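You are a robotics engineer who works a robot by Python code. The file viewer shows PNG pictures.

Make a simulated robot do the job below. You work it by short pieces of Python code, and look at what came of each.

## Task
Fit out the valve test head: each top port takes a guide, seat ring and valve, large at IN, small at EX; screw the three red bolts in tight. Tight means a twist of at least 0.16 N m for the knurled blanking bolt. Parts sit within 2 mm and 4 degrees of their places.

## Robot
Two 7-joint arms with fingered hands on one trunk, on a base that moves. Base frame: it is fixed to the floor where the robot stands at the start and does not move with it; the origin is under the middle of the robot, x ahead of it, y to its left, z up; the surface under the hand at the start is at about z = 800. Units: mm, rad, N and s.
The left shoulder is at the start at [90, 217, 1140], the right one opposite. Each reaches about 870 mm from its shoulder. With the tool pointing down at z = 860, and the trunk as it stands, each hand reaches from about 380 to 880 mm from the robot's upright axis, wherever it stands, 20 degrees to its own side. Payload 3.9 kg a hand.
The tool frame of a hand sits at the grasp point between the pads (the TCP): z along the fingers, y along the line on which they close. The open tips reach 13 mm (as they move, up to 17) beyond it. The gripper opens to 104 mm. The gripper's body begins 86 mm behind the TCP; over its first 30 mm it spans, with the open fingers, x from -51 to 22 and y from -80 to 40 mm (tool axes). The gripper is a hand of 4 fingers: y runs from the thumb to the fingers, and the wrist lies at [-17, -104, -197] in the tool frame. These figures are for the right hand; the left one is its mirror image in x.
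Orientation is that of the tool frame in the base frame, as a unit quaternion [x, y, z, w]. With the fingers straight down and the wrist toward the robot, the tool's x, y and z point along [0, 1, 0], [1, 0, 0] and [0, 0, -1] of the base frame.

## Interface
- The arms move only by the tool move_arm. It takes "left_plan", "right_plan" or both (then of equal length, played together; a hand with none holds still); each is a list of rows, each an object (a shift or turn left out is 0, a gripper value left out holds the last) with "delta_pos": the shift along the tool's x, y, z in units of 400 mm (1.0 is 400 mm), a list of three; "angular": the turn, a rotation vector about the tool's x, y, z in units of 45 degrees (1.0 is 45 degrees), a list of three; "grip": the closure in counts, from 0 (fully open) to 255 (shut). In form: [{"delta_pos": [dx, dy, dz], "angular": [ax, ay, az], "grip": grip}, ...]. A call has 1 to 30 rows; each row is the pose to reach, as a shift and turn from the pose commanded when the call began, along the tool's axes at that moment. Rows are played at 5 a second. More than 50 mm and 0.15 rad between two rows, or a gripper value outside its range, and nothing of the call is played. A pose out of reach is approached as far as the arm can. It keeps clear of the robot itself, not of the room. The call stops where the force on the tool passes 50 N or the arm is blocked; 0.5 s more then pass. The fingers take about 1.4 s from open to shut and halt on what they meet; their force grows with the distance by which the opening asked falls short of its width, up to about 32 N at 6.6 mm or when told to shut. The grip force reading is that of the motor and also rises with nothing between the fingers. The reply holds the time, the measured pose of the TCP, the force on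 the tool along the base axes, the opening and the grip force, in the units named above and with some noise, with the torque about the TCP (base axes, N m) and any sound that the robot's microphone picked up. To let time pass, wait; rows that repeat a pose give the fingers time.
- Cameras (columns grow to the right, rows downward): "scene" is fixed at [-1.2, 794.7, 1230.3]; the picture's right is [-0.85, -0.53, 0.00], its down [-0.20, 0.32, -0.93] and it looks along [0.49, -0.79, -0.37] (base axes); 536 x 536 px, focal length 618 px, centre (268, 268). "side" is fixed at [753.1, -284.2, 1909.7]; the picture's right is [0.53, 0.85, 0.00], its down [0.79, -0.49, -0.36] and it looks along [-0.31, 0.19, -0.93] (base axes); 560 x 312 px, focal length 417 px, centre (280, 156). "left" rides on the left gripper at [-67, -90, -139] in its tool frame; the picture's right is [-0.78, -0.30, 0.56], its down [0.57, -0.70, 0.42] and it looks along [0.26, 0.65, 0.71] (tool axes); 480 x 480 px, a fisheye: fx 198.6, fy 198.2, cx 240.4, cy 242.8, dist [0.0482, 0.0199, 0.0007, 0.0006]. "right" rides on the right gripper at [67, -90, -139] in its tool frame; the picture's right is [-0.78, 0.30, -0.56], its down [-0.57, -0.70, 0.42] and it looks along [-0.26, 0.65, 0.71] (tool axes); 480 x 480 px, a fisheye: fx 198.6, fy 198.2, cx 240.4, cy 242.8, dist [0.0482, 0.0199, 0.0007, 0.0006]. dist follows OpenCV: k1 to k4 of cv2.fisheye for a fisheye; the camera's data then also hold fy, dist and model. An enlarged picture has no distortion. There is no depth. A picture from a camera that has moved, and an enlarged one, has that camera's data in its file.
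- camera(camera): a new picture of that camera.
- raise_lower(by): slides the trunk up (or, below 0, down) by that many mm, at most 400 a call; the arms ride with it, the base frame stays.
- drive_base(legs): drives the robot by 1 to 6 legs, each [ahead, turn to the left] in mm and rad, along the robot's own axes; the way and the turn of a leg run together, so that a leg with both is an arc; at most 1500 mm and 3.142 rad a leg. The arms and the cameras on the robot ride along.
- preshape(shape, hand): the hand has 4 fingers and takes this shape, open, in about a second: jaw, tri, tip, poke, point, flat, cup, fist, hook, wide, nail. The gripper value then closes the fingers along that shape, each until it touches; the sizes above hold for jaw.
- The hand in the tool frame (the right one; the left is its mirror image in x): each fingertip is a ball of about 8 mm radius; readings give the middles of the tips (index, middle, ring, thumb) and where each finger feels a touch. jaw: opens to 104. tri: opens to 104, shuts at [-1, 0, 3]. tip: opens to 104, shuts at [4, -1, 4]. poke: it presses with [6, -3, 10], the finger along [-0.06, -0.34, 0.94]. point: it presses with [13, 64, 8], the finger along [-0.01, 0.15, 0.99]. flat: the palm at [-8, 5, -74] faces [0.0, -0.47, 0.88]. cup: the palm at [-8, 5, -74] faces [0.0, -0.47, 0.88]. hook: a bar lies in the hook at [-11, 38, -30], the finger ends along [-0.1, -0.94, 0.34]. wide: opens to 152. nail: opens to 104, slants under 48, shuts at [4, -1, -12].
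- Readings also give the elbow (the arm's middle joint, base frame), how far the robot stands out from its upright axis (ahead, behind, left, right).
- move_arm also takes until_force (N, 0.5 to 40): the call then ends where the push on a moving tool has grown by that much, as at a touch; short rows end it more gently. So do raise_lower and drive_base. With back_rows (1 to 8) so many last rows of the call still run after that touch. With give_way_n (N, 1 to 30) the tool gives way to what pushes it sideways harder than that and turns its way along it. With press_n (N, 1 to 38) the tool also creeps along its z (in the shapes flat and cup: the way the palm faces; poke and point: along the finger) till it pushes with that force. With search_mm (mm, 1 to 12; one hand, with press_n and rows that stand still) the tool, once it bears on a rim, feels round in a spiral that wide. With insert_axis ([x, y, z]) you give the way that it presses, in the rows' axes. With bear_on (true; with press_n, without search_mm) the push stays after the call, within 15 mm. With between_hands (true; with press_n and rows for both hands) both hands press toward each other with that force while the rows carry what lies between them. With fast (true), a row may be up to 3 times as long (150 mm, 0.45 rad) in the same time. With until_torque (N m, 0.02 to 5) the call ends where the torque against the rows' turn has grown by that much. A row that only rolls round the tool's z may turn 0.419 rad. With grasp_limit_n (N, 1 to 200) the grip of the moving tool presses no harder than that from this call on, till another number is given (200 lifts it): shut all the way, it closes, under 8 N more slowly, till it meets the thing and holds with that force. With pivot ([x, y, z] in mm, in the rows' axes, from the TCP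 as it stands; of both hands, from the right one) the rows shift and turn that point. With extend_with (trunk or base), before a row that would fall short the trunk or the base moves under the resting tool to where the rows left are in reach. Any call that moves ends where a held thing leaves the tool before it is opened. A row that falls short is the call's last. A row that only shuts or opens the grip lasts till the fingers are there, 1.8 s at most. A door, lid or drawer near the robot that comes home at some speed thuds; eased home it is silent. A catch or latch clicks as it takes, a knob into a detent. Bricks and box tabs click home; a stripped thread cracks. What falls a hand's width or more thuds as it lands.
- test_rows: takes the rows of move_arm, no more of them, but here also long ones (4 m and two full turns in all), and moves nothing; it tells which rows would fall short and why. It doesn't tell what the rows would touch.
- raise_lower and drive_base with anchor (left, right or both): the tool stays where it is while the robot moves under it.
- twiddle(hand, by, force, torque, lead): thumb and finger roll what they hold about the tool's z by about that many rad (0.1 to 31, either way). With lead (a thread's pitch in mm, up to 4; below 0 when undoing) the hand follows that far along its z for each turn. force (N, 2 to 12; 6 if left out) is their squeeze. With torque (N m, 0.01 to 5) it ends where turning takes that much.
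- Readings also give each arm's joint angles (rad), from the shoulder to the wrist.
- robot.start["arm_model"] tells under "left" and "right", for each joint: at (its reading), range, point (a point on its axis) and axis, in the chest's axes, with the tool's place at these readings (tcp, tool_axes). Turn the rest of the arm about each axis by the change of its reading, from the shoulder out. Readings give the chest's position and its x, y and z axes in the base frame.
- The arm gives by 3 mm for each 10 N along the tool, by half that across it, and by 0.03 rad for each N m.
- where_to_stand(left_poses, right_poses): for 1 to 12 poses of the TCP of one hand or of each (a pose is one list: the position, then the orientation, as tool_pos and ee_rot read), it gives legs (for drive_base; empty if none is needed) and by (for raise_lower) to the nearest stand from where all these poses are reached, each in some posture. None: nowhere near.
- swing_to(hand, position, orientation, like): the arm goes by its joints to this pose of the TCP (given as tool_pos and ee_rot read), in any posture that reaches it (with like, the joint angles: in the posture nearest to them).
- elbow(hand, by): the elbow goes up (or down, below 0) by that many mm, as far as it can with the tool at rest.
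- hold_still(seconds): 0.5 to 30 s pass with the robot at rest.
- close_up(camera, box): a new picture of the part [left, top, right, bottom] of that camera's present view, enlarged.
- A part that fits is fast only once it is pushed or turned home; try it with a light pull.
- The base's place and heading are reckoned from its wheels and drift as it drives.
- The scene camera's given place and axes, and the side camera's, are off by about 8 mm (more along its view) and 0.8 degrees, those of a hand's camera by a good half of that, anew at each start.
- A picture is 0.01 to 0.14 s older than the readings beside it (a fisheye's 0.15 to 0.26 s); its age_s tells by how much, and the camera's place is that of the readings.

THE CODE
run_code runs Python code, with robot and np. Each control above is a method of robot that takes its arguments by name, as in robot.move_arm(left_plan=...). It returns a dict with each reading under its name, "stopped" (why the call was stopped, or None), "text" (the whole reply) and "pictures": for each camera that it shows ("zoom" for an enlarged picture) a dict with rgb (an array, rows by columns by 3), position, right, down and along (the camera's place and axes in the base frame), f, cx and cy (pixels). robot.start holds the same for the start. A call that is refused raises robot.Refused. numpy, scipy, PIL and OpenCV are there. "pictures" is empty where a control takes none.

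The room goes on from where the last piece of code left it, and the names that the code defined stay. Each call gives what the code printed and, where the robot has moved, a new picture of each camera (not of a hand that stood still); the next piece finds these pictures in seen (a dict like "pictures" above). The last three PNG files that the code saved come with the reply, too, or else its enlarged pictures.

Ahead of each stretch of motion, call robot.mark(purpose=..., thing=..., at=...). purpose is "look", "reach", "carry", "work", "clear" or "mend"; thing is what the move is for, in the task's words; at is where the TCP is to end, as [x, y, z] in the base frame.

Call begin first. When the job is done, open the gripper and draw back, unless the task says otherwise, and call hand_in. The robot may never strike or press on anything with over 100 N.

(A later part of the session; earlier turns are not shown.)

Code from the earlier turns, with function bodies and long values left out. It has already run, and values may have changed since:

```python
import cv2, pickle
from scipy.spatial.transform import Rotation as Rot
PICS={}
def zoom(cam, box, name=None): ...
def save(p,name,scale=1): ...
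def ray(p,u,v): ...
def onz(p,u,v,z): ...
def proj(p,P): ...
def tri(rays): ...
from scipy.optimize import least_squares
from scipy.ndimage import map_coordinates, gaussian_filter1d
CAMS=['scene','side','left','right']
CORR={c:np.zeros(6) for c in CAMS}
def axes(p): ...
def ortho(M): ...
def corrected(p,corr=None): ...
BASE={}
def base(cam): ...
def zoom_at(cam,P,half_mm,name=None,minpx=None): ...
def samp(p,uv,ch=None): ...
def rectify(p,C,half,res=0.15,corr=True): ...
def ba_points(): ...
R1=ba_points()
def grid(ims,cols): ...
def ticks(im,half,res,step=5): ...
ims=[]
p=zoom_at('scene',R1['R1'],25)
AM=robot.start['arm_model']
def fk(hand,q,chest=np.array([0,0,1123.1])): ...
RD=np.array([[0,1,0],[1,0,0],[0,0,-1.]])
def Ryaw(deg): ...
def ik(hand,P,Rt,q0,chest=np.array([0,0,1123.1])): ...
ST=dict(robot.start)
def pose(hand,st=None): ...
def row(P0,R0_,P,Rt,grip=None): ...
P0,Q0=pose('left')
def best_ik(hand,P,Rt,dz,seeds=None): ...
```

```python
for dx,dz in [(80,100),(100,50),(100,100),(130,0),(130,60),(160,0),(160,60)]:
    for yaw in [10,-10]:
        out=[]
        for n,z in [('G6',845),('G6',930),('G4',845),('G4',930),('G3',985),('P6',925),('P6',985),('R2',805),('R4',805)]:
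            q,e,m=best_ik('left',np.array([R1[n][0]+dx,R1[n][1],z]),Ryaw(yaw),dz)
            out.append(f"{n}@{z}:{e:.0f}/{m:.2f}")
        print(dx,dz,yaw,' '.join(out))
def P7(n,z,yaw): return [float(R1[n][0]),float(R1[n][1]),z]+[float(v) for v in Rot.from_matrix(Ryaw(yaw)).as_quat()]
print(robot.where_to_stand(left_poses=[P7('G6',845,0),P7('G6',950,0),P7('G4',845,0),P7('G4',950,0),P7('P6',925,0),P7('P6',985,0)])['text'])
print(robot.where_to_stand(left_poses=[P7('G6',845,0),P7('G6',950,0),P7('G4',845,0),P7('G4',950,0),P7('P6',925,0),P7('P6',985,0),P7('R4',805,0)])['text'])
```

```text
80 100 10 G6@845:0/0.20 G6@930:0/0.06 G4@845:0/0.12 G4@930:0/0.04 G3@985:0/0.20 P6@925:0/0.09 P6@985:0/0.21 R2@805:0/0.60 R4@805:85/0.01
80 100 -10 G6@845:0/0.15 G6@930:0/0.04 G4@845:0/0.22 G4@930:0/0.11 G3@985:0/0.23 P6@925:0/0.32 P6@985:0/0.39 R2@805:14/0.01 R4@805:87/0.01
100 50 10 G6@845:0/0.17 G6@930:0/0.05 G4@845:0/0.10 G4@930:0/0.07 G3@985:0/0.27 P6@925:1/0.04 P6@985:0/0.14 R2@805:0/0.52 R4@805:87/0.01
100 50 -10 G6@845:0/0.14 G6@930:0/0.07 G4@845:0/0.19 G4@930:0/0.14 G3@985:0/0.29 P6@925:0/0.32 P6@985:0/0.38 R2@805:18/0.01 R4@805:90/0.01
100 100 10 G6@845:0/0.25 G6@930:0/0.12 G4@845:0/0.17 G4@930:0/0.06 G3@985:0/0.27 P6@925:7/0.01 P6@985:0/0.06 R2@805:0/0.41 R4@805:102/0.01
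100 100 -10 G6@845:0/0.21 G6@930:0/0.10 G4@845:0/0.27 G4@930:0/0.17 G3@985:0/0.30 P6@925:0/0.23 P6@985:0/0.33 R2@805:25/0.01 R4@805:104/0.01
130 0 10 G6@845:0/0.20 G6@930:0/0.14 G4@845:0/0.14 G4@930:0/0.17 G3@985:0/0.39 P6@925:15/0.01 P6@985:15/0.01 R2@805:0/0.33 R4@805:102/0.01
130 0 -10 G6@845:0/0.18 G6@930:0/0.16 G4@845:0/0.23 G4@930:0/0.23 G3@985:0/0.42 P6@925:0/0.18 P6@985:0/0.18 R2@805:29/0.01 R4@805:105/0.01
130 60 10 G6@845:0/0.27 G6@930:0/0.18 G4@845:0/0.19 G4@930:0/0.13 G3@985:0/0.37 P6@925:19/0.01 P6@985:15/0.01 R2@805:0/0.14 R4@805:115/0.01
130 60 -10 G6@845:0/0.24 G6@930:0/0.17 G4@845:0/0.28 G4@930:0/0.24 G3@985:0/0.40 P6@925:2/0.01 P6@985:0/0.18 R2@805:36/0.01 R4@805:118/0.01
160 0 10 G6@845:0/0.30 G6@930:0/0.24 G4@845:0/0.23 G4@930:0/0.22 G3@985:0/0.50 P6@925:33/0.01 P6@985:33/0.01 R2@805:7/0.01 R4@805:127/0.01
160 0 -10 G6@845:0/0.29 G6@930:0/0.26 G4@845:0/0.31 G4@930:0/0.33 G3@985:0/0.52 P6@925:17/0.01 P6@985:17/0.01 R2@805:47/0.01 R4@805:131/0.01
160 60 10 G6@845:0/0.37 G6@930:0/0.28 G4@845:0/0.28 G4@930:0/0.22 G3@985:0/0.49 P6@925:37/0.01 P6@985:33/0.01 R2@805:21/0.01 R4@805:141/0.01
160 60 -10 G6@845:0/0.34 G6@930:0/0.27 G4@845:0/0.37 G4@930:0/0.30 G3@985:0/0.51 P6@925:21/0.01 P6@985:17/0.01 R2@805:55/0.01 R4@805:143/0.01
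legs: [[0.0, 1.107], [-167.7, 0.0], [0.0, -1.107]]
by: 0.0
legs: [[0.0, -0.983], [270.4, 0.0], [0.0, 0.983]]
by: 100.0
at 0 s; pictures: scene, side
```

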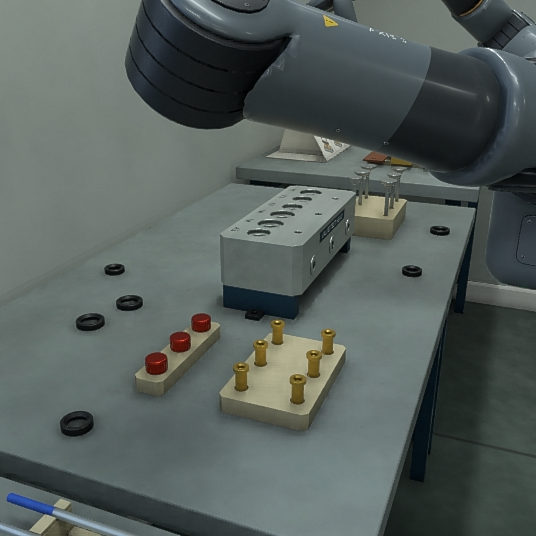

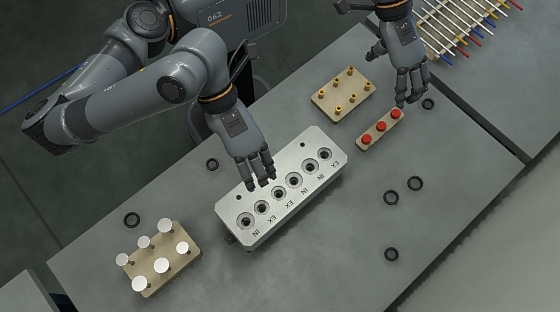

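```python
M={k:np.array(v) for k,v in R1.items()}
RAD={}
for n,r in zip(['P1','P2','P3','P4','P5','P6'],[19.25,22.25,22.25,19.25,19.25,22.25]): RAD[n]=r
for n in ['H1','H2','H3']: RAD[n]=7.0
for i in range(1,7): RAD[f'G{i}']=5.0
for n,r in zip(['V1','V2','V3','V4','V5','V6'],[15,18,18,18,15,15]): RAD[n]=r
for n,r in zip(['R1','R2','R3','R4','R5','R6'],[14,17,17,14,14,17]): RAD[n]=r; M[n][2]=806.8
for n in ['B1','B2','B3']: RAD[n]=11.3
GRP=0; GOFF={0:np.zeros(3)}   # true base offset (x,y,yaw) of each stand against the world frame
def corrected(p,corr=None,goff=None):
    c=CORR[p['cam']] if corr is None else corr
    A=ortho(axes(p)); q=dict(p)
    pos=np.array(p['position'])+A@c[:3]
    B=A@Rot.from_rotvec(c[3:]).as_matrix()
    if p['cam'] in('left','right'):
        g=GOFF[p.get('grp',0)] if goff is None else goff
        Rz=Rot.from_euler('z',g[2]).as_matrix(); pos=Rz@pos+[g[0],g[1],0]; B=Rz@B
    q['position']=pos
    q['right'],q['down'],q['along']=B[:,0],B[:,1],B[:,2]
    return q
def zoom(cam, box, name=None):
    r=robot.close_up(camera=cam, box=[int(b) for b in box])
    p=r['pictures']['zoom']; p['cam']=cam; p['grp']=GRP; p['clock']=ST['clock']
    if name: PICS[name]=p
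    return p
def base(cam):
    p=robot.camera(camera=cam)['pictures'][cam]; p['cam']=cam; p['grp']=GRP; BASE[cam]=p; return p
def edges(p,C,r,w=1.5,mode='max',thr=6,N=72,arc=None):
    q=corrected(p); th=np.arange(N)*2*np.pi/N; out=[]
    if arc is not None: th=np.linspace(arc[0],arc[1],N)
    for t in th:
        e=np.array([np.cos(t),np.sin(t),0]); 
        a,b=proj(q,[C+e*(r-1),C+e*(r+1)])
        tg=proj(q,[C+r*np.array([np.cos(t+.01),np.sin(t+.01),0])])[0]-proj(q,[C+r*e])[0]; tg/=np.linalg.norm(tg)
        sc=abs((b-a)[0]*tg[1]-(b-a)[1]*tg[0])/2  # px per mm across the edge
        ww=w+2.5/sc; step=0.25/sc
        rr=np.arange(r-ww,r+ww,step)
        pr=0
        for dt in np.linspace(-.5,.5,5)*2*np.pi/72:
            pr=pr+samp(p,proj(q,C+rr[:,None]*np.array([np.cos(t+dt),np.sin(t+dt),0])),'rgb')/5
        if np.isnan(pr).any(): continue
        g=gaussian_filter1d(pr,2.5,axis=0,order=1,mode='nearest')*4
        gm=np.linalg.norm(g,axis=1)/np.sqrt(3)
        if mode=='up': gm=g.mean(1)
        if mode=='dn': gm=-g.mean(1)
        pk=[i for i in range(1,len(gm)-1) if gm[i]>=gm[i-1] and gm[i]>gm[i+1] and abs(rr[i]-r)<=w and gm[i]>thr/2]
        if not pk: continue
        if mode=='outer':
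            mx=max(gm[pk]); i=[i for i in pk if gm[i]>.25*mx][-1]
        else: i=pk[int(np.argmax(gm[pk]))]
        d=.5*(gm[i-1]-gm[i+1])/(gm[i-1]-2*gm[i]+gm[i+1])
        out.append(list((C+e*(rr[i]+d*step))[:2])+[sc])
    return np.array(out)
def fitcirc(E,C,r,fixr=False):
    def f(x): return np.concatenate([(np.linalg.norm(E[:,:2]-x[:2],axis=1)-x[2])*E[:,2],[(x[2]-r)*(100 if fixr else 1.)]])
    s=least_squares(f,[C[0],C[1],r],loss='soft_l1',f_scale=.5)
    s=least_squares(f,s.x,loss='cauchy',f_scale=.5)
    inl=np.abs(s.fun[:-1])<1.0
    return np.array([s.x[0],s.x[1],C[2]]),s.x[2],inl
def circle(p,C,r,mode='max',w=1.5,thr=6,fixr=False):
    C=np.array(C,float); r0=r
    for ww in (w,min(w,.8)):
        E=edges(p,C,r,ww,mode,thr)
        if len(E)<15: return None
        C,r,inl=fitcirc(E,C,r0,fixr)
    return C,r,inl.sum(),E,inl
MODE={'P':'outer','H':'outer','G':'up','V':'max','R':'up','B':'max'}
SIG={'P':.4,'H':.4,'G':.6,'V':1.2,'R':1.,'B':1.5}
LOG=[]
def visible(cam,P):
    b=corrected(BASE[cam]); uv=proj(b,P)[0]; H,W=b['rgb'].shape[:2]
    if (np.array(P)-b['position'])@b['along']<0: return False
    if cam in('left','right'): return np.hypot(uv[0]-240,uv[1]-242)<215
    return 8<uv[0]<W-8 and 8<uv[1]<H-8
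def meas(cam,ns,w=1.5,minin=36,log=True,verbose=True):
    ims=[]
    for n in ns:
        if not visible(cam,M[n]): continue
        try: p=zoom_at(cam,M[n],RAD[n]+6)
        except robot.Refused as e: print(n,'refused',e); continue
        c=circle(p,M[n],RAD[n],MODE[n[0]],w,thr=2.5 if n[0]=='R' else 5)
        half=RAD[n]+6; res=2*half/150
        im=rectify(p,M[n],half,res*.9999).copy()
        if n[0]=='R': im=(255*(im/255)**.6).astype(np.uint8)
        ok=c is not None and c[2]>=minin and abs(c[1]-RAD[n])<.7
        if c is not None:
            for e,i in zip(c[3],c[4]):
                u,v=int((M[n][1]-e[1]+half)/res),int((M[n][0]-e[0]+half)/res)
                if 0<=u<150 and 0<=v<150: im[v,u]=(0,255,0) if i else (255,0,0)
            if verbose: print(cam,n,(c[0]-M[n])[:2],round(c[1],2),c[2],'' if ok else 'REJ')
        cv2.putText(im,cam[:2]+' '+n,(2,12),0,.4,(255,255,0) if ok else (255,0,0),1); ims.append(im[:150,:150])
        if ok and log:
            LOG.append(dict(n=n,p={k:v for k,v in p.items() if k!='rgb'},uv=proj(corrected(p),c[0])[0],sig=SIG[n[0]]*np.sqrt(72/c[2]),r=c[1]))
    return ims
ALL=sorted(M)
ims=[]
for c in CAMS:
    base(c); ims+=meas(c,ALL)
save(grid(ims[:60],10),'a'); save(grid(ims[60:],10),'b')
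```

```text
scene B1 [ 0.87 -1.04] 12.76 35 REJ
scene B2 [ 0.86 -1.17] 12.66 47 REJ
scene B3 [ 1.12 -1.61] 12.64 47 REJ
scene G1 [ 0.21 -0.37] 5.71 49 REJ
scene G2 [ 0.47 -0.79] 5.7 41 REJ
scene G3 [ 0.55 -0.99] 5.69 50 
scene G4 [-0.09 -0.22] 5.72 51 REJ
scene G5 [ 0.22 -1.07] 5.44 24 REJ
scene G6 [ 0.21 -0.64] 5.69 47 
scene H1 [-0.22  0.33] 6.96 68 
scene H2 [-0.18 -0.08] 6.96 69 
scene H3 [-0.48  0.71] 6.97 68 
scene P1 [ 0.3  -0.34] 19.34 67 
scene P2 [ 0.2  -0.19] 22.36 67 
scene P3 [ 0.45 -0.5 ] 22.39 68 
scene P4 [-0.06  0.26] 19.34 68 
scene P5 [-0.21  0.68] 19.35 69 
scene P6 [0.12 0.31] 22.36 68 
scene R1 [ 0.94 -0.62] 14.02 24 REJ
scene R2 [ 0.78 -0.59] 17.13 34 REJ
scene R3 [-1.24  0.84] 16.79 44 
scene R4 [-0.46  0.12] 14.35 35 REJ
scene R5 [-0.14  0.34] 14.02 62 
scene R6 [-0.56 -1.01] 17.0 51 
scene V1 [ 0.28 -0.91] 15.27 50 
scene V2 [ 0.81 -2.23] 18.51 41 
scene V3 [ 0.23 -1.42] 18.16 45 
scene V4 [ 0.42 -0.65] 18.28 48 
scene V5 [ 0.31 -1.3 ] 15.5 16 REJ
scene V6 [ 0.19 -0.89] 15.27 54 
side B1 [-0.1   1.29] 12.62 55 REJ
side B2 [-0.01  1.  ] 12.51 63 REJ
side B3 [0.35 0.32] 12.49 71 REJ
side G1 [-0.13  0.73] 5.64 72 
side G2 [-0.04  0.52] 5.65 72 
side G3 [0.09 0.31] 5.65 72 
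side G4 [-0.36  0.65] 5.66 70 
side G5 [-0.29  0.58] 5.66 72 
side G6 [0.12 0.  ] 5.64 72 
side H1 [-0.12 -0.  ] 6.97 72 
side H2 [-0.02  0.75] 7.87 15 REJ
side H3 [-0.19  0.  ] 6.98 72 
side P1 [ 0.26 -0.16] 19.39 72 
side P2 [ 0.16 -0.06] 22.4 72 
side P3 [0.15 0.05] 22.4 72 
side P4 [0.12 0.05] 19.38 72 
side P5 [0.16 0.05] 19.37 72 
side P6 [0.25 0.11] 22.39 72 
side R1 [-0.53  0.55] 14.47 25 REJ
side R2 [0.91 0.44] 17.09 72 
side R3 [ 0.89 -0.01] 17.09 72 
side R4 [0.81 0.16] 14.08 72 
side R5 [0.62 0.29] 14.03 72 
side R6 [ 0.14 -0.27] 17.07 72 
side V1 [-0.08 -0.24] 14.61 72 
side V2 [ 0.08 -0.31] 17.64 72 
side V3 [ 0.15 -0.44] 17.64 72 
side V4 [ 0.1  -0.01] 17.69 72 
side V5 [-0.11 -0.09] 14.7 72 
side V6 [ 0.2  -0.15] 14.68 72 
left B1 [-0.42  0.86] 12.28 47 REJ
left B2 [-0.16  0.92] 12.48 51 REJ
left B3 [ 0.38 -0.21] 12.04 53 REJ
left G1 [-0.32  0.81] 5.68 72 
left G2 [-0.15  0.68] 5.67 72 
left G3 [0.   0.46] 5.68 72 
left G4 [-0.65  0.85] 5.65 72 
left G5 [-0.6   0.79] 5.66 72 
left G6 [-0.25  0.24] 5.56 72 
left H1 [0.17 0.37] 7.0 72 
left H2 [0.14 0.23] 6.98 72 
left P1 [0.71 0.18] 19.42 72 
left P2 [0.62 0.25] 22.47 72 
left P3 [0.77 0.2 ] 22.48 72 
left P4 [0.67 0.23] 19.46 72 
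left P5 [0.72 0.19] 19.44 64 
left P6 [0.47 1.21] 21.82 70 
left R1 [ 1.77 -1.17] 14.08 72 
left R2 [0.16 0.63] 17.09 58 
left R3 [0.32 0.34] 17.09 61 
left R4 [0.66 0.68] 14.07 39 
right B3 [2.04 0.4 ] 11.13 30 REJ
right H1 [ 0.17 -0.27] 6.96 72 
right H2 [ 0.03 -0.22] 6.97 72 
right H3 [ 0.16 -0.63] 6.92 72 
right P1 [ 0.69 -0.41] 19.41 72 
right P2 [ 0.59 -0.48] 22.44 72 
right P3 [ 0.67 -0.44] 22.42 72 
right P4 [ 0.52 -0.52] 19.39 72 
right P5 [ 0.47 -0.49] 19.37 72 
right P6 [ 0.69 -0.33] 22.38 72 
right R2 [-0.31 -0.31] 17.03 31 REJ
right R3 [-0.35 -0.85] 17.1 31 REJ
right R4 [-0.9  -0.73] 14.04 30 REJ
right R5 [-0.51 -0.39] 14.03 72 
right R6 [-0.75 -1.15] 17.09 60 
right V1 [ 0.13 -0.82] 14.73 72 
right V2 [ 0.52 -0.98] 17.79 72 
right V3 [ 0.32 -0.43] 17.68 72 
right V4 [ 0.29 -0.85] 17.62 72 
right V5 [ 0.34 -1.37] 14.65 72 
right V6 [ 0.32 -0.62] 14.68 72
at 0 s; pictures: a.png, b.png
```

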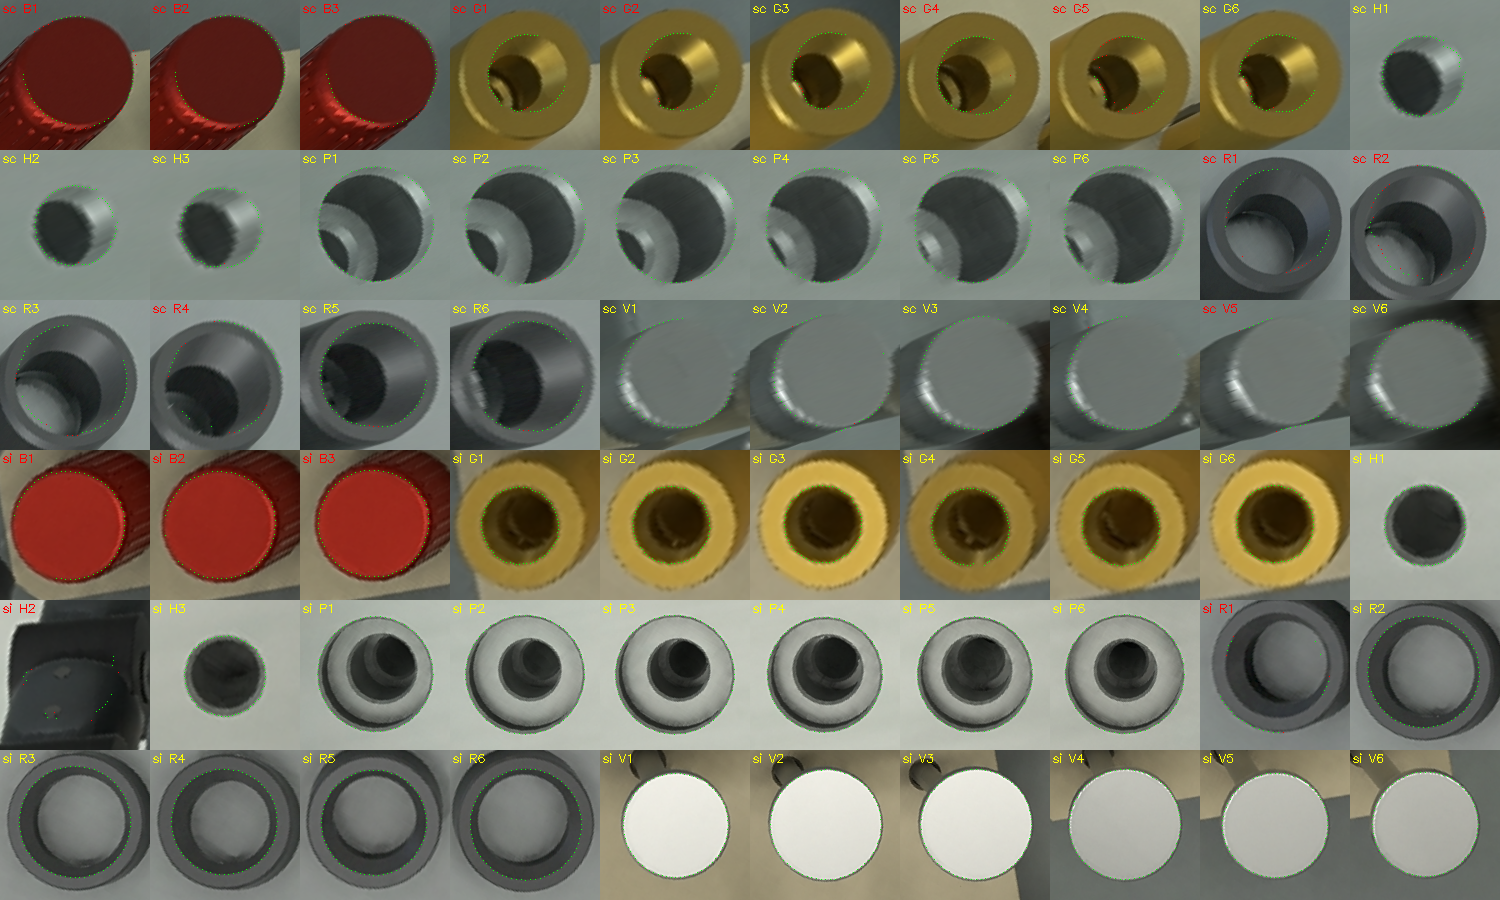

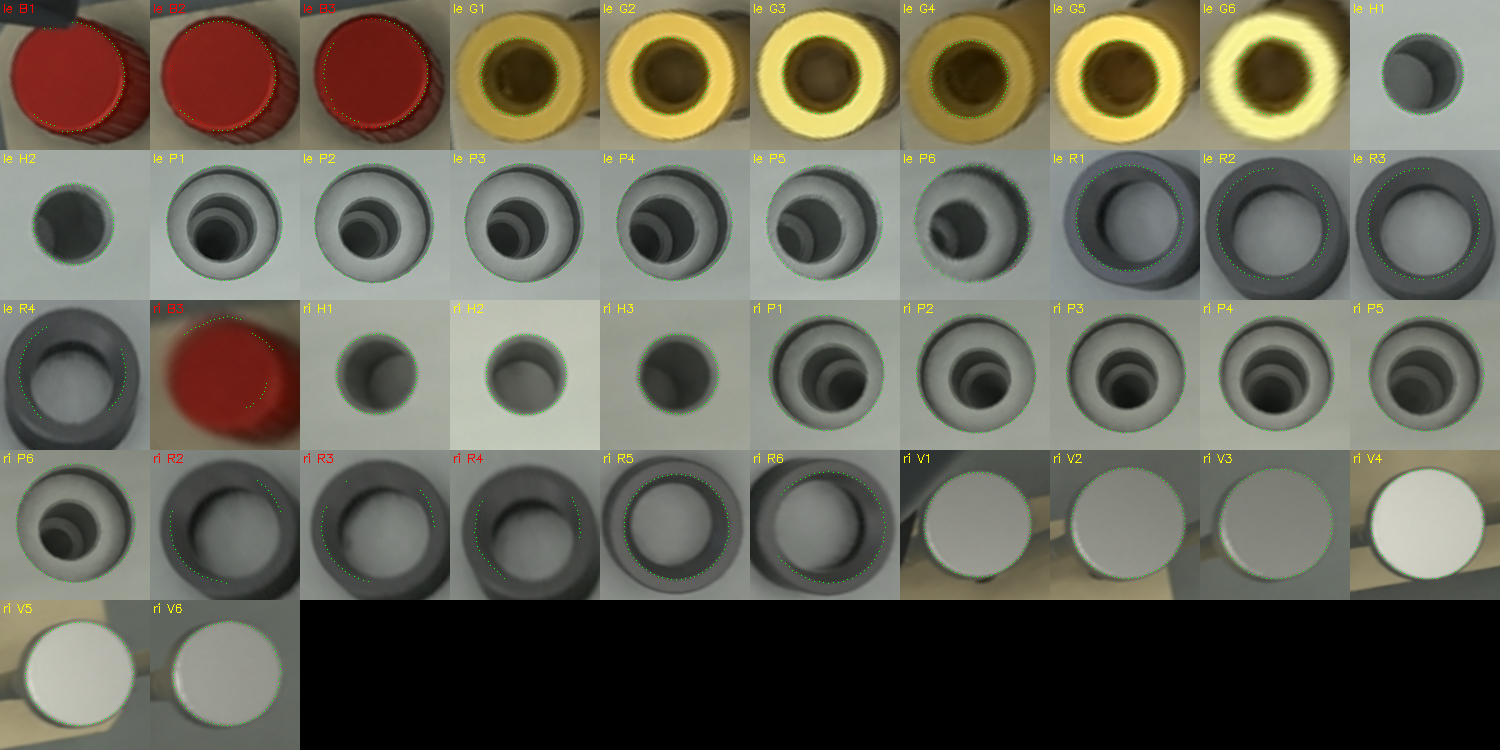

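```python
from scipy.sparse import lil_matrix
def ba(verbose=True):
    ns=sorted({o['n'] for o in LOG}); gs=sorted({o['p']['grp'] for o in LOG if o['p']['cam'] in('left','right')}-{REFG})
    shots=sorted({(o['p']['cam'],o['p']['clock']) for o in LOG if o['p']['cam'] in('left','right')})
    kinds=sorted({('P' if n[0]=='H' else n[0]) for n in ns})
    iN=24; iG=iN+3*len(ns); iS=iG+3*len(gs); iZ=iS+6*len(shots)
    x0=np.concatenate([CORR[c] for c in CAMS]+[M[n] for n in ns]+[GOFF[g] for g in gs]+[np.zeros(6*len(shots))]+[[np.mean([M[n][2] for n in ns if ('P' if n[0]=='H' else n[0])==k]) for k in kinds]])
    sc=np.concatenate([[1,1,1,.001,.001,.001]*4,np.ones(3*len(ns)),[1,1,.001]*len(gs),[1,1,1,.001,.001,.001]*len(shots),np.ones(len(kinds))])
    # group by camera pose
    groups={}
    for o in LOG:
        p=o['p']; key=(p['cam'],p['clock'] if p['cam'] in('left','right') else 0); groups.setdefault(key,[]).append(o)
    G_=[]
    for key,os_ in groups.items():
        G_.append((key,os_[0]['p'],np.array([ns.index(o['n']) for o in os_]),np.array([o['p']['f'] for o in os_]),np.array([[o['p']['cx'],o['p']['cy']] for o in os_]),np.array([o['uv'] for o in os_]),np.array([o['sig'] for o in os_]),os_))
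    kz=np.array([kinds.index('P' if n[0]=='H' else n[0]) for n in ns]); sz=np.array([.03 if n[0] in 'PH' else (.1 if n[0] in 'GRB' else .3) for n in ns])
    def f(x,split=False):
        pr=[]
        for i,c in enumerate(CAMS):
            s=(5,.009) if i<2 else (2.8,.005)
            pr+=[x[6*i:6*i+3]/s[0],x[6*i+3:6*i+6]/s[1]]
        X=x[iN:iG].reshape(-1,3)
        pr.append((X[:,2]-x[iZ:][kz])/sz)
        for k in range(len(gs)): pr.append(x[iG+3*k:iG+3*k+3]/[4,4,.01])
        pr.append((x[iS:iZ].reshape(-1,6)/[.2,.2,.2,.0007,.0007,.0007]).ravel())
        rs=[]
        for key,p,idx,ff,cc,uv,sg,_ in G_:
            i=CAMS.index(key[0]); c=x[6*i:6*i+6].copy(); g=None
            if i>=2:
                k=shots.index(key); c+=x[iS+6*k:iS+6*k+6]
                g=np.zeros(3) if p['grp']==REFG else x[iG+3*gs.index(p['grp']):][:3]
            q=corrected(p,c,g); D=(X[idx]-q['position'])@axes(q)
            rs.append(((D[:,:2]/D[:,2:]*ff[:,None]+cc-uv)/sg[:,None]))
        if split: return rs
        r=np.concatenate([a.ravel() for a in rs])
        r=np.sign(r)*np.sqrt(2*(np.sqrt(1+r*r)-1))
        return np.concatenate(pr+[r])
    s=least_squares(f,x0,x_scale=sc,max_nfev=25)
    x=s.x; cov=np.linalg.inv(s.jac.T@s.jac); sd=np.sqrt(np.diag(cov))
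    for i,c in enumerate(CAMS):
        CORR[c]=x[6*i:6*i+6].copy()
        if verbose: print(c,CORR[c][:3],np.degrees(CORR[c][3:]),'sd',sd[6*i:6*i+3],np.degrees(sd[6*i+3:6*i+6]))
    for k,g in enumerate(gs):
        GOFF[g]=x[iG+3*k:iG+3*k+3].copy()
        if verbose: print('grp',g,GOFF[g][:2],np.degrees(GOFF[g][2]).round(3))
    GOFF[REFG]=np.zeros(3)
    for j,n in enumerate(ns): M[n]=x[iN+3*j:iN+3*j+3].copy(); SD[n]=sd[iN+3*j:iN+3*j+3]
    if verbose:
        for k,sh in enumerate(shots): print('shot',sh,x[iS+6*k:iS+6*k+3],np.degrees(x[iS+6*k+3:iS+6*k+6]))
        for r,g in zip(f(x,True),G_):
            bad=[(o['n'],a.round(1)) for o,a in zip(g[7],r) if np.linalg.norm(a)>2.5]
            print(g[0],len(r),'rms',np.sqrt(np.mean(r**2)).round(2),bad)
SD={}; REFG=0
ba()
for n in RAD:
    if n[0]=='G': RAD[n]=5.66
    if n[0]=='B': RAD[n]=12.5
    if n[0]=='P': RAD[n]+=.13
    if n[0]=='V': RAD[n]-=.3
M['R1']+= [1.5,-1.2,0]
LOG.clear(); ims=[]
for c in CAMS: ims+=meas(c,ALL,w=1.2,verbose=False)
LOG[:]=[o for o in LOG if not (o['n']=='P6' and o['p']['cam']=='left')]
ba()
for n in ALL: print(n,M[n],SD.get(n))
```

```text
scene [-5.64  4.31  0.82] [ 0.11  0.46 -0.05] sd [2.88 2.67 3.63] [0.04 0.14 0.07]
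side [1.65 0.66 0.24] [-0.13  0.31 -0.09] sd [2.47 2.68 3.51] [0.12 0.1  0.15]
left [ 2.15 -1.   -5.96] [-0.42 -0.1   0.04] sd [1.82 1.82 1.79] [0.13 0.12 0.14]
right [-2.29 -1.9   2.12] [ 0.23  0.31 -0.06] sd [1.86 1.9  1.84] [0.14 0.14 0.13]
shot ('left', 0.0) [ 0.01 -0.01 -0.03] [-0.01 -0.    0.  ]
shot ('right', 0.0) [-0.01 -0.01  0.01] [ 0.    0.01 -0.  ]
('scene', 0) 19 rms 0.14 []
('side', 0) 25 rms 0.18 []
('left', 0.0) 18 rms 0.33 []
('right', 0.0) 17 rms 0.21 []
scene [-5.67  4.42  0.77] [ 0.1   0.46 -0.06] sd [2.86 2.65 3.6 ] [0.04 0.14 0.07]
side [1.53 1.11 0.33] [-0.1   0.32 -0.09] sd [2.4  2.53 3.47] [0.1  0.09 0.14]
left [ 2.21 -1.21 -6.06] [-0.47 -0.14  0.08] sd [1.81 1.82 1.78] [0.12 0.11 0.13]
right [-2.55 -1.94  1.98] [ 0.23  0.31 -0.05] sd [1.85 1.89 1.84] [0.14 0.13 0.12]
shot ('left', 0.0) [ 0.01 -0.01 -0.03] [-0.01 -0.    0.  ]
shot ('right', 0.0) [-0.01 -0.01  0.01] [ 0.    0.01 -0.  ]
('scene', 0) 25 rms 0.16 []
('side', 0) 29 rms 0.12 []
('left', 0.0) 20 rms 0.18 []
('right', 0.0) 18 rms 0.2 []
B1 [470.07 295.01 834.63] [2.06 2.31 3.21]
B2 [480.01 235.24 834.63] [2.02 2.16 3.21]
B3 [490.1  175.63 834.63] [2.   2.04 3.21]
G1 [356.11 275.24 848.48] [1.95 2.08 2.85]
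G2 [366.22 215.55 848.49] [1.91 1.98 2.85]
G3 [376.33 155.87 848.5 ] [1.88 1.9  2.85]
G4 [286.47 263.4  848.47] [1.98 2.09 2.85]
G5 [296.59 203.71 848.48] [1.94 1.98 2.85]
G6 [306.69 144.04 848.5 ] [1.9  1.92 2.85]
H1 [438.6  -12.5  918.18] [1.85 1.83 2.61]
H2 [ 456.31 -117.07  918.17] [1.91 1.95 2.61]
H3 [ 474.02 -221.5   918.18] [2.01 2.17 2.61]
P1 [490.1   21.78 918.17] [1.89 1.83 2.61]
P2 [498.52 -27.98 918.17] [1.91 1.85 2.61]
P3 [507.79 -82.67 918.17] [1.94 1.92 2.61]
P4 [ 516.23 -132.48  918.17] [1.98 2.   2.61]
P5 [ 525.49 -187.16  918.17] [2.04 2.11 2.61]
P6 [ 533.91 -236.88  918.17] [2.1  2.23 2.61]
R1 [488.64 411.4  807.2 ] [2.16 2.51 3.  ]
R2 [664.19 223.18 807.21] [2.29 2.12 3.  ]
R3 [661.23 141.59 807.21] [2.25 2.02 3.  ]
R4 [784.23  48.8  807.2 ] [2.57 2.12 3.  ]
R5 [ 318.71 -230.08  807.2 ] [2.05 2.26 3.  ]
R6 [ 345.23 -489.15  807.2 ] [2.39 3.07 3.  ]
V1 [ 510.45 -394.41  918.93] [2.27 2.72 2.64]
V2 [ 520.43 -454.21  918.87] [2.37 2.93 2.64]
V3 [ 530.65 -513.84  918.9 ] [2.48 3.15 2.64]
V4 [ 440.9  -406.18  918.94] [2.23 2.74 2.64]
V5 [ 450.94 -465.88  918.9 ] [2.34 2.96 2.65]
V6 [ 461.03 -525.62  918.93] [2.44 3.17 2.64]
at 0 s; pictures: 282_zoom.png, 283_zoom.png, 284_zoom.png
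```

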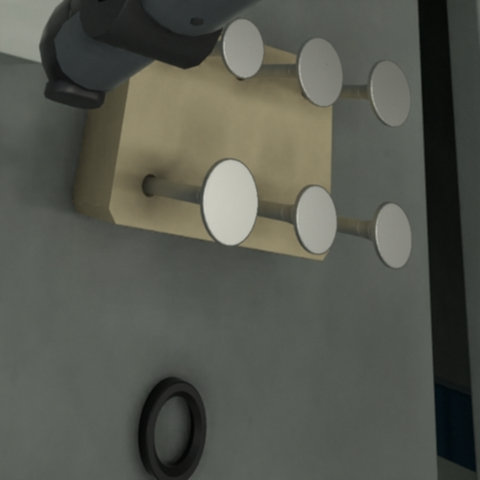

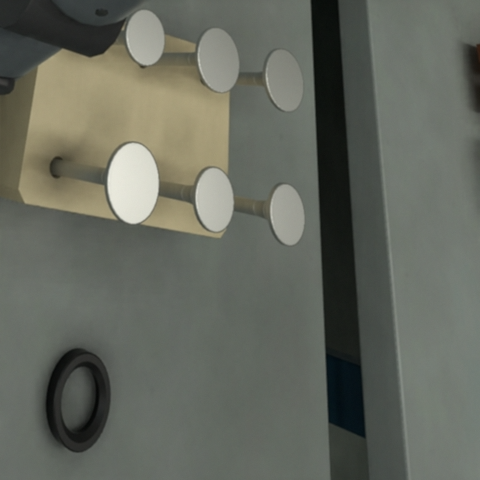

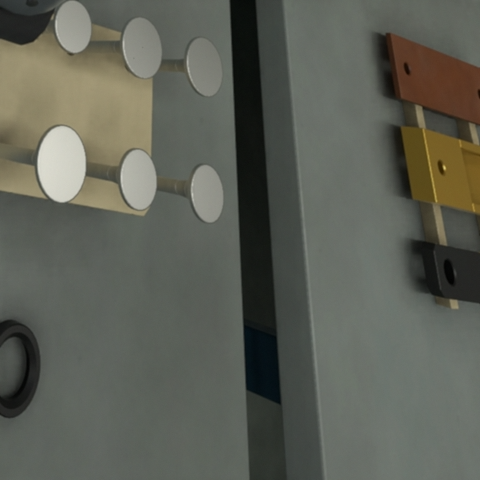

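```python
def upd(r,show=True,hands=('left','right')):
    for k,v in r.items():
        if k not in('pictures','text'): ST[k]=v
    if show:
        s=f"t={ST['clock']} stop={r.get('stopped')}"
        for h in hands:
            P,Q=pose(h); e=Rot.from_matrix(Q@RD.T).as_euler('xyz',degrees=True)
            s+=f"\n {h}: {P} rpy{e} F{ST[h+'_ft_force']} T{ST[h+'_wrist_torque']} gap {ST[h+'_finger_gap']} gf {ST[h+'_finger_force']}"
        print(s)
    return r
robot.mark(purpose='reach',thing='guide',at=[376,156,845])
r=upd(robot.drive_base(legs=[[-105,0]])); print(r['text'])
GRP=1; GOFF[1]=np.zeros(3)
r=upd(robot.raise_lower(by=50))
r=upd(robot.preshape(shape='tri',hand='left')); print(r['text'])
```

```text
t=1.8 stop=None
 left: [ 383.4  141.9 1175.3] rpy[0. 0. 0.] F[0.4, 0.6, -1.0] T[-0.04, -0.01, 0.05] gap 104.0 gf 0.0
 right: [ 373.7 -170.9 1163.9] rpy[0.   0.16 0.  ] F[0.3, 0.2, -0.4] T[0.02, 0.02, -0.01] gap 103.4 gf 0.1
clock: 1.8
left_tool_pos: [383.4, 141.9, 1175.3]
left_ee_rot: [0.707, 0.707, 0.0, 0.0]
left_ft_force: [0.4, 0.6, -1.0]
left_wrist_torque: [-0.04, -0.01, 0.05]
left_finger_gap: 104.0
left_finger_force: 0.0
left_shape: jaw
left_fingertips: [[-11.4, 58.7, 2.3], [10.5, 59.8, 4.2], [35.2, 59.8, -0.6], [-0.5, -60.0, 1.6]]
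left_joint angles: [1.45, 1.293, -0.634, 1.89, -1.702, 1.754, -2.258]
left_elbow: [161.2, 438.1, 1212.7]
right_tool_pos: [373.7, -170.9, 1163.9]
right_ee_rot: [0.707, 0.707, -0.001, -0.001]
right_ft_force: [0.3, 0.2, -0.4]
right_wrist_torque: [0.02, 0.02, -0.01]
right_finger_gap: 103.4
right_finger_force: 0.1
right_shape: jaw
right_fingertips: [[12.7, 59.6, 3.2], [-11.1, 59.8, 4.2], [-35.2, 60.2, 0.1], [0.1, -59.6, 1.6]]
right_joint angles: [1.274, 1.346, -0.466, 1.951, -1.707, 1.766, -2.309]
right_elbow: [144.5, -460.6, 1190.2]
trunk travel left (down, up): [-575.0, 365.0]
robot x, y, heading: [-101.4, -0.6, 0.001]
stands out: [563.0, 235.0, 514.0, 533.0]
chest position: [-102.4, -0.8, 1121.7]
chest axes: [[1.0, 0.0001, -0.0012], [-0.0001, 1.0, 0.0], [0.0012, 0.0, 1.0]]
t=3.0 stop=None
 left: [ 382.5  141.  1224.3] rpy[0. 0. 0.] F[-0.2, -0.2, 0.2] T[-0.01, 0.02, 0.0] gap 104.0 gf 0.0
 right: [ 372.7 -172.  1213.5] rpy[-0.08  0.08 -0.  ] F[0.0, -0.2, 0.3] T[0.0, -0.01, -0.01] gap 103.4 gf 0.2
t=3.9 stop=None
 left: [ 382.   140.9 1224.8] rpy[0. 0. 0.] F[-0.2, 0.3, -0.5] T[0.04, -0.01, 0.03] gap 104.1 gf 0.0
 right: [ 372.3 -171.9 1213.7] rpy[-0.08  0.08 -0.  ] F[0.2, -0.5, 0.5] T[-0.02, -0.01, -0.03] gap 103.4 gf 0.0
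clock: 3.9
left_tool_pos: [382.0, 140.9, 1224.8]
left_ee_rot: [0.707, 0.707, 0.0, 0.0]
left_ft_force: [-0.2, 0.3, -0.5]
left_wrist_torque: [0.04, -0.01, 0.03]
left_finger_gap: 104.1
left_finger_force: 0.0
left_shape: tri
left_fingertips: [[-11.4, 58.7, 2.3], [10.5, 59.8, 4.2], [30.3, -8.2, -47.9], [-0.5, -60.0, 1.6]]
left_joint angles: [1.459, 1.292, -0.637, 1.887, -1.698, 1.758, -2.26]
left_elbow: [163.8, 437.6, 1256.6]
right_tool_pos: [372.3, -171.9, 1213.7]
right_ee_rot: [0.707, 0.707, -0.001, 0.0]
right_ft_force: [0.2, -0.5, 0.5]
right_wrist_torque: [-0.02, -0.01, -0.03]
right_finger_gap: 103.4
right_finger_force: 0.0
right_shape: jaw
right_fingertips: [[12.7, 59.6, 3.2], [-11.1, 59.8, 4.2], [-35.2, 60.2, 0.1], [0.1, -59.6, 1.6]]
right_joint angles: [1.288, 1.349, -0.476, 1.944, -1.702, 1.766, -2.309]
right_elbow: [146.3, -455.9, 1241.3]
trunk travel left (down, up): [-625.0, 315.0]
robot x, y, heading: [-101.4, -0.6, 0.001]
stands out: [562.0, 235.0, 514.0, 533.0]
chest position: [-101.8, -0.8, 1169.9]
chest axes: [[1.0, 0.0001, -0.0001], [-0.0001, 1.0, 0.0], [0.0001, 0.0, 1.0]]
at 4 s; pictures: scene, right, left, side
```

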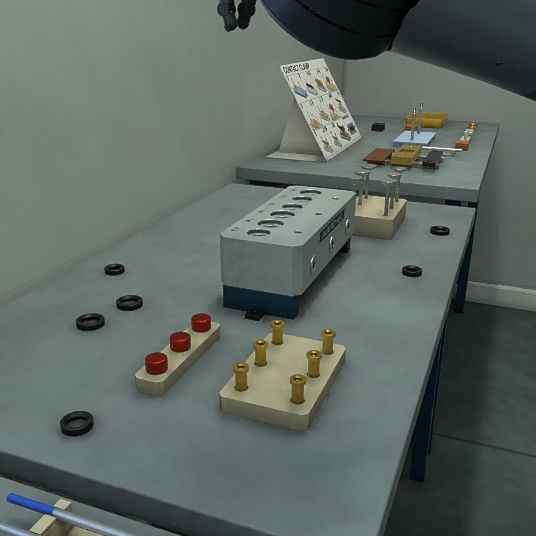

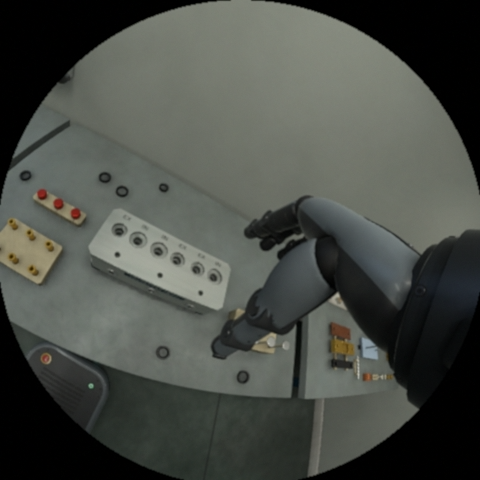

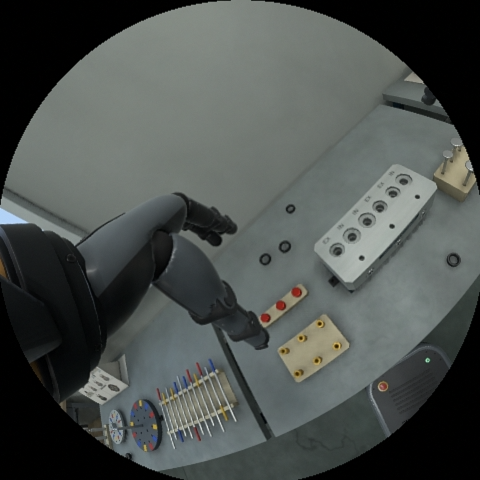

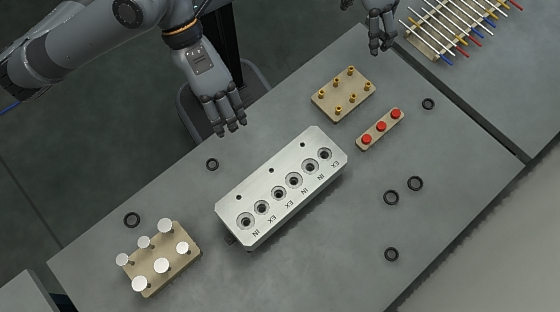

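```python
ims=[]
for c in ('left','right'):
    base(c); ims+=meas(c,['P1','P2','P3','P4','H1','H2','G1','G3','G6','R5'],w=4,log=False)
save(grid(ims,10),'a')
p=zoom_at('right',[435,-120,872],60); save(p,'b',2)
```

```text
left P1 [3.28 1.65] 19.39 72 
left P2 [3.23 1.66] 22.42 72 
left P3 [3.18 1.59] 22.43 72 
left P4 [3.44 1.67] 19.38 65 
left H1 [3.21 1.53] 6.97 72 
left H2 [3.43 1.48] 6.91 71 
left G1 [2.72 1.61] 5.66 72 
left G3 [2.86 1.62] 5.68 72 
left G6 [2.87 1.58] 5.67 72 
right P1 [-0.58 -0.71] 19.31 62 
right P2 [-0.39 -0.52] 22.31 64 
right P3 [-0.29 -0.43] 22.31 65 
right P4 [-0.26 -0.35] 19.32 67 
right H1 [-0.25 -0.49] 6.85 69 
right H2 [-0.05 -0.59] 6.87 72 
right G3 [-0.68 -0.66] 5.53 72 
right G6 [-0.85 -0.82] 5.11 72 
right R5 [ 0.09 -0.62] 13.95 72
at 4 s; pictures: a.png, b.png
```

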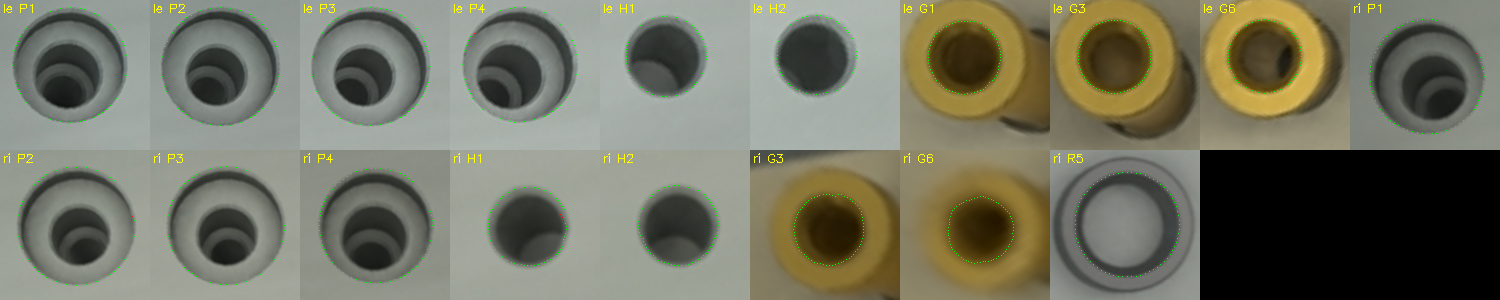

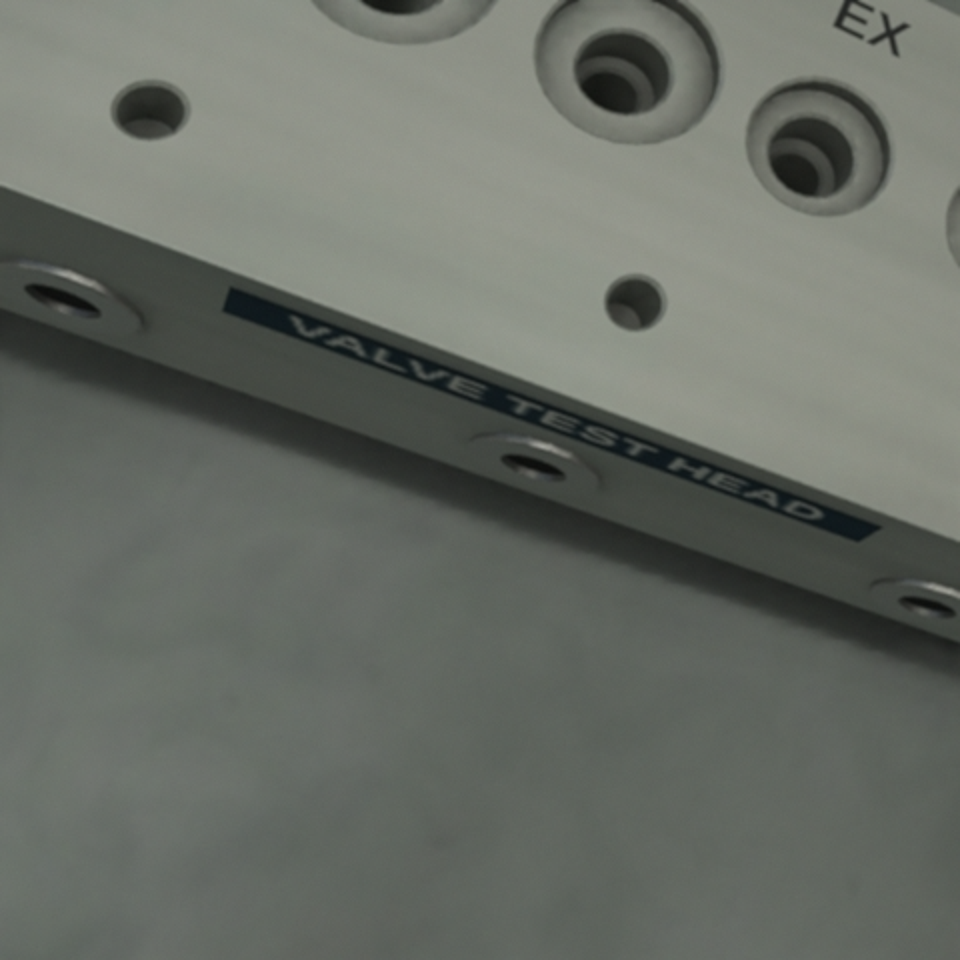

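```python
import inspect
from scipy.interpolate import PchipInterpolator, CubicSpline
from scipy.spatial.transform import Slerp
def g_of(gap): return float(np.clip(255*(1-gap/104),0,255))
GRIP={'left':0,'right':0}
def path(hand,wps,Rt=None,grip=None,n=None,step=40,gspan=(0,1),rspan=(0,1),start=None,round_mm=25):
    """rows through the waypoints, corners rounded, eased at both ends"""
    P0,Q0=pose(hand) if start is None else start
    pts=np.array([P0]+[np.array(w,float) for w in wps])
    dense=[pts[0]]
    for i in range(1,len(pts)-1):
        a,b,c=pts[i-1],pts[i],pts[i+1]
        d=min(round_mm,.5*np.linalg.norm(b-a),.5*np.linalg.norm(c-b))
        s=b+(a-b)/np.linalg.norm(a-b)*d; e=b+(c-b)/np.linalg.norm(c-b)*d
        for t in np.linspace(0,1,9): dense.append((1-t)**2*s+2*t*(1-t)*b+t*t*e)
    dense.append(pts[-1]); dense=np.array(dense)
    S=np.concatenate([[0],np.cumsum(np.linalg.norm(np.diff(dense,axis=0),axis=1)+1e-9)]); L=S[-1]
    Rt=Q0 if Rt is None else Rt
    rv=Rot.from_matrix(Q0.T@Rt).as_rotvec(); ang=np.linalg.norm(rv)
    if n is None: n=int(max(1 if L<6 else 2,np.ceil(1.35*L/step),np.ceil(1.35*ang/.13/(rspan[1]-rspan[0]))))
    n=min(n,30)
    rows=[]
    for k in range(1,n+1):
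        t=k/n; u=.45*t+.55*(t*t*(3-2*t))
        P=np.array([np.interp(u*L,S,dense[:,j]) for j in range(3)])
        ur=np.clip((u-rspan[0])/(rspan[1]-rspan[0]),0,1)
        g=None
        if grip is not None: g=GRIP[hand]+(grip-GRIP[hand])*np.clip((u-gspan[0])/(gspan[1]-gspan[0]),0,1)
        rows.append(row(P0,Q0,P,Q0@Rot.from_rotvec(rv*ur).as_matrix(),g))
    return rows
def play(left=None,right=None,show=True,**kw):
    a={}
    if left and right:
        n=max(len(left),len(right)); left=left+[left[-1]]*(n-len(left)); right=right+[right[-1]]*(n-len(right))
    if left: a['left_plan']=left
    if right: a['right_plan']=right
    r=robot.move_arm(**a,**kw)
    for h,rows in(('left',left),('right',right)):
        for x in rows or []:
            if 'grip' in x: GRIP[h]=x['grip']
    upd(r,show,[h for h,x in(('left',left),('right',right)) if x])
    known=('clock','left_','right_','trunk travel','robot x','stands out','chest','at ')
    extra=[l for l in r['text'].split('\n') if not l.startswith(known)]
    if extra: print('  >>',extra)
    return r
src=inspect.getsource(ba) if False else None
for c in ('left','right'):
    meas(c,[n for n in ALL if n[0] in 'PHGR' and not (c=='right' and (n[0]=='G' or n in('R1','R2','R3','R4'))) and not (c=='left' and n in ('P6','R5','R6'))],w=4 if c=='left' else 1.5,verbose=False,minin=55)
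meas('side',['H2'],verbose=True)
REFG=1; ba()
for n in ['G1','G3','G6','P1','P6']: print(n,M[n],SD[n])
print(np.linalg.norm(M['G1']-M['G3'])/2,np.linalg.norm(M['G1']-M['G4']))
P0,Q0=pose('left')
for yaw in (-10,):
  for n,z in [('G3',845),('G6',845),('G5',845),('G4',845),('G1',845),('P6',925),('P1',925)]:
    P=np.array([M[n][0],M[n][1],z])
    r=robot.test_rows(left_plan=[row(P0,Q0,[376,156,920],Ryaw(yaw)),row(P0,Q0,P+[0,0,60],Ryaw(yaw)),row(P0,Q0,P,Ryaw(yaw))])
    print(n,yaw,r['text'].split('\n')[0][:250])
```

```text
side H2 [-0.04  0.08] 6.98 72 
scene [-6.09  4.14  1.65] [ 0.11  0.42 -0.07] sd [2.82 2.42 3.04] [0.03 0.14 0.07]
side [2.6  1.76 0.53] [-0.1   0.32 -0.14] sd [2.45 2.44 3.2 ] [0.09 0.08 0.14]
left [ 2.42 -1.18 -6.22] [-0.5  -0.04  0.11] sd [1.8  1.8  1.77] [0.11 0.1  0.12]
right [-2.7  -1.82  1.62] [0.33 0.35 0.02] sd [1.83 1.88 1.8 ] [0.12 0.12 0.12]
grp 0 [ 1.33 -0.02] 0.062
shot ('left', 0.0) [-0.19 -0.08  0.11] [ 0.02 -0.08 -0.  ]
shot ('left', 3.9) [ 0.21  0.08 -0.14] [-0.03  0.08  0.01]
shot ('right', 0.0) [ 0.01  0.23 -0.04] [-0.05  0.   -0.04]
shot ('right', 3.9) [-0.02 -0.24  0.05] [0.06 0.   0.04]
('scene', 0) 25 rms 0.18 []
('side', 0) 30 rms 0.18 []
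('left', 0.0) 20 rms 0.18 []
('right', 0.0) 18 rms 0.21 []
('left', 3.9) 14 rms 0.34 []
('right', 3.9) 11 rms 0.41 []
G1 [357.11 275.4  848.86] [1.95 2.   2.63]
G3 [377.39 156.15 848.88] [1.9  1.88 2.63]
G6 [307.82 144.32 848.88] [1.86 1.87 2.63]
P1 [491.2   22.26 918.51] [1.99 1.87 2.42]
P6 [ 535.22 -236.22  918.51] [2.21 2.21 2.42]
60.47850117996034 70.57356600795902
G3 -10 every row is in reach
G6 -10 every row is in reach
G5 -10 every row is in reach
G4 -10 every row is in reach
G1 -10 every row is in reach
P6 -10 left hand would fall short: row 2, 3 (row 2: the arm would meet the other arm; short by 75.0 mm and 0.0 rad; another posture of the arm reaches the last pose; with extend_with the robot looks for a place from which the rows are in reach)
P1 -10 every row is in reach
at 4 s; pictures: scene, side, 337_zoom.png, 338_zoom.png, 339_zoom.png
```

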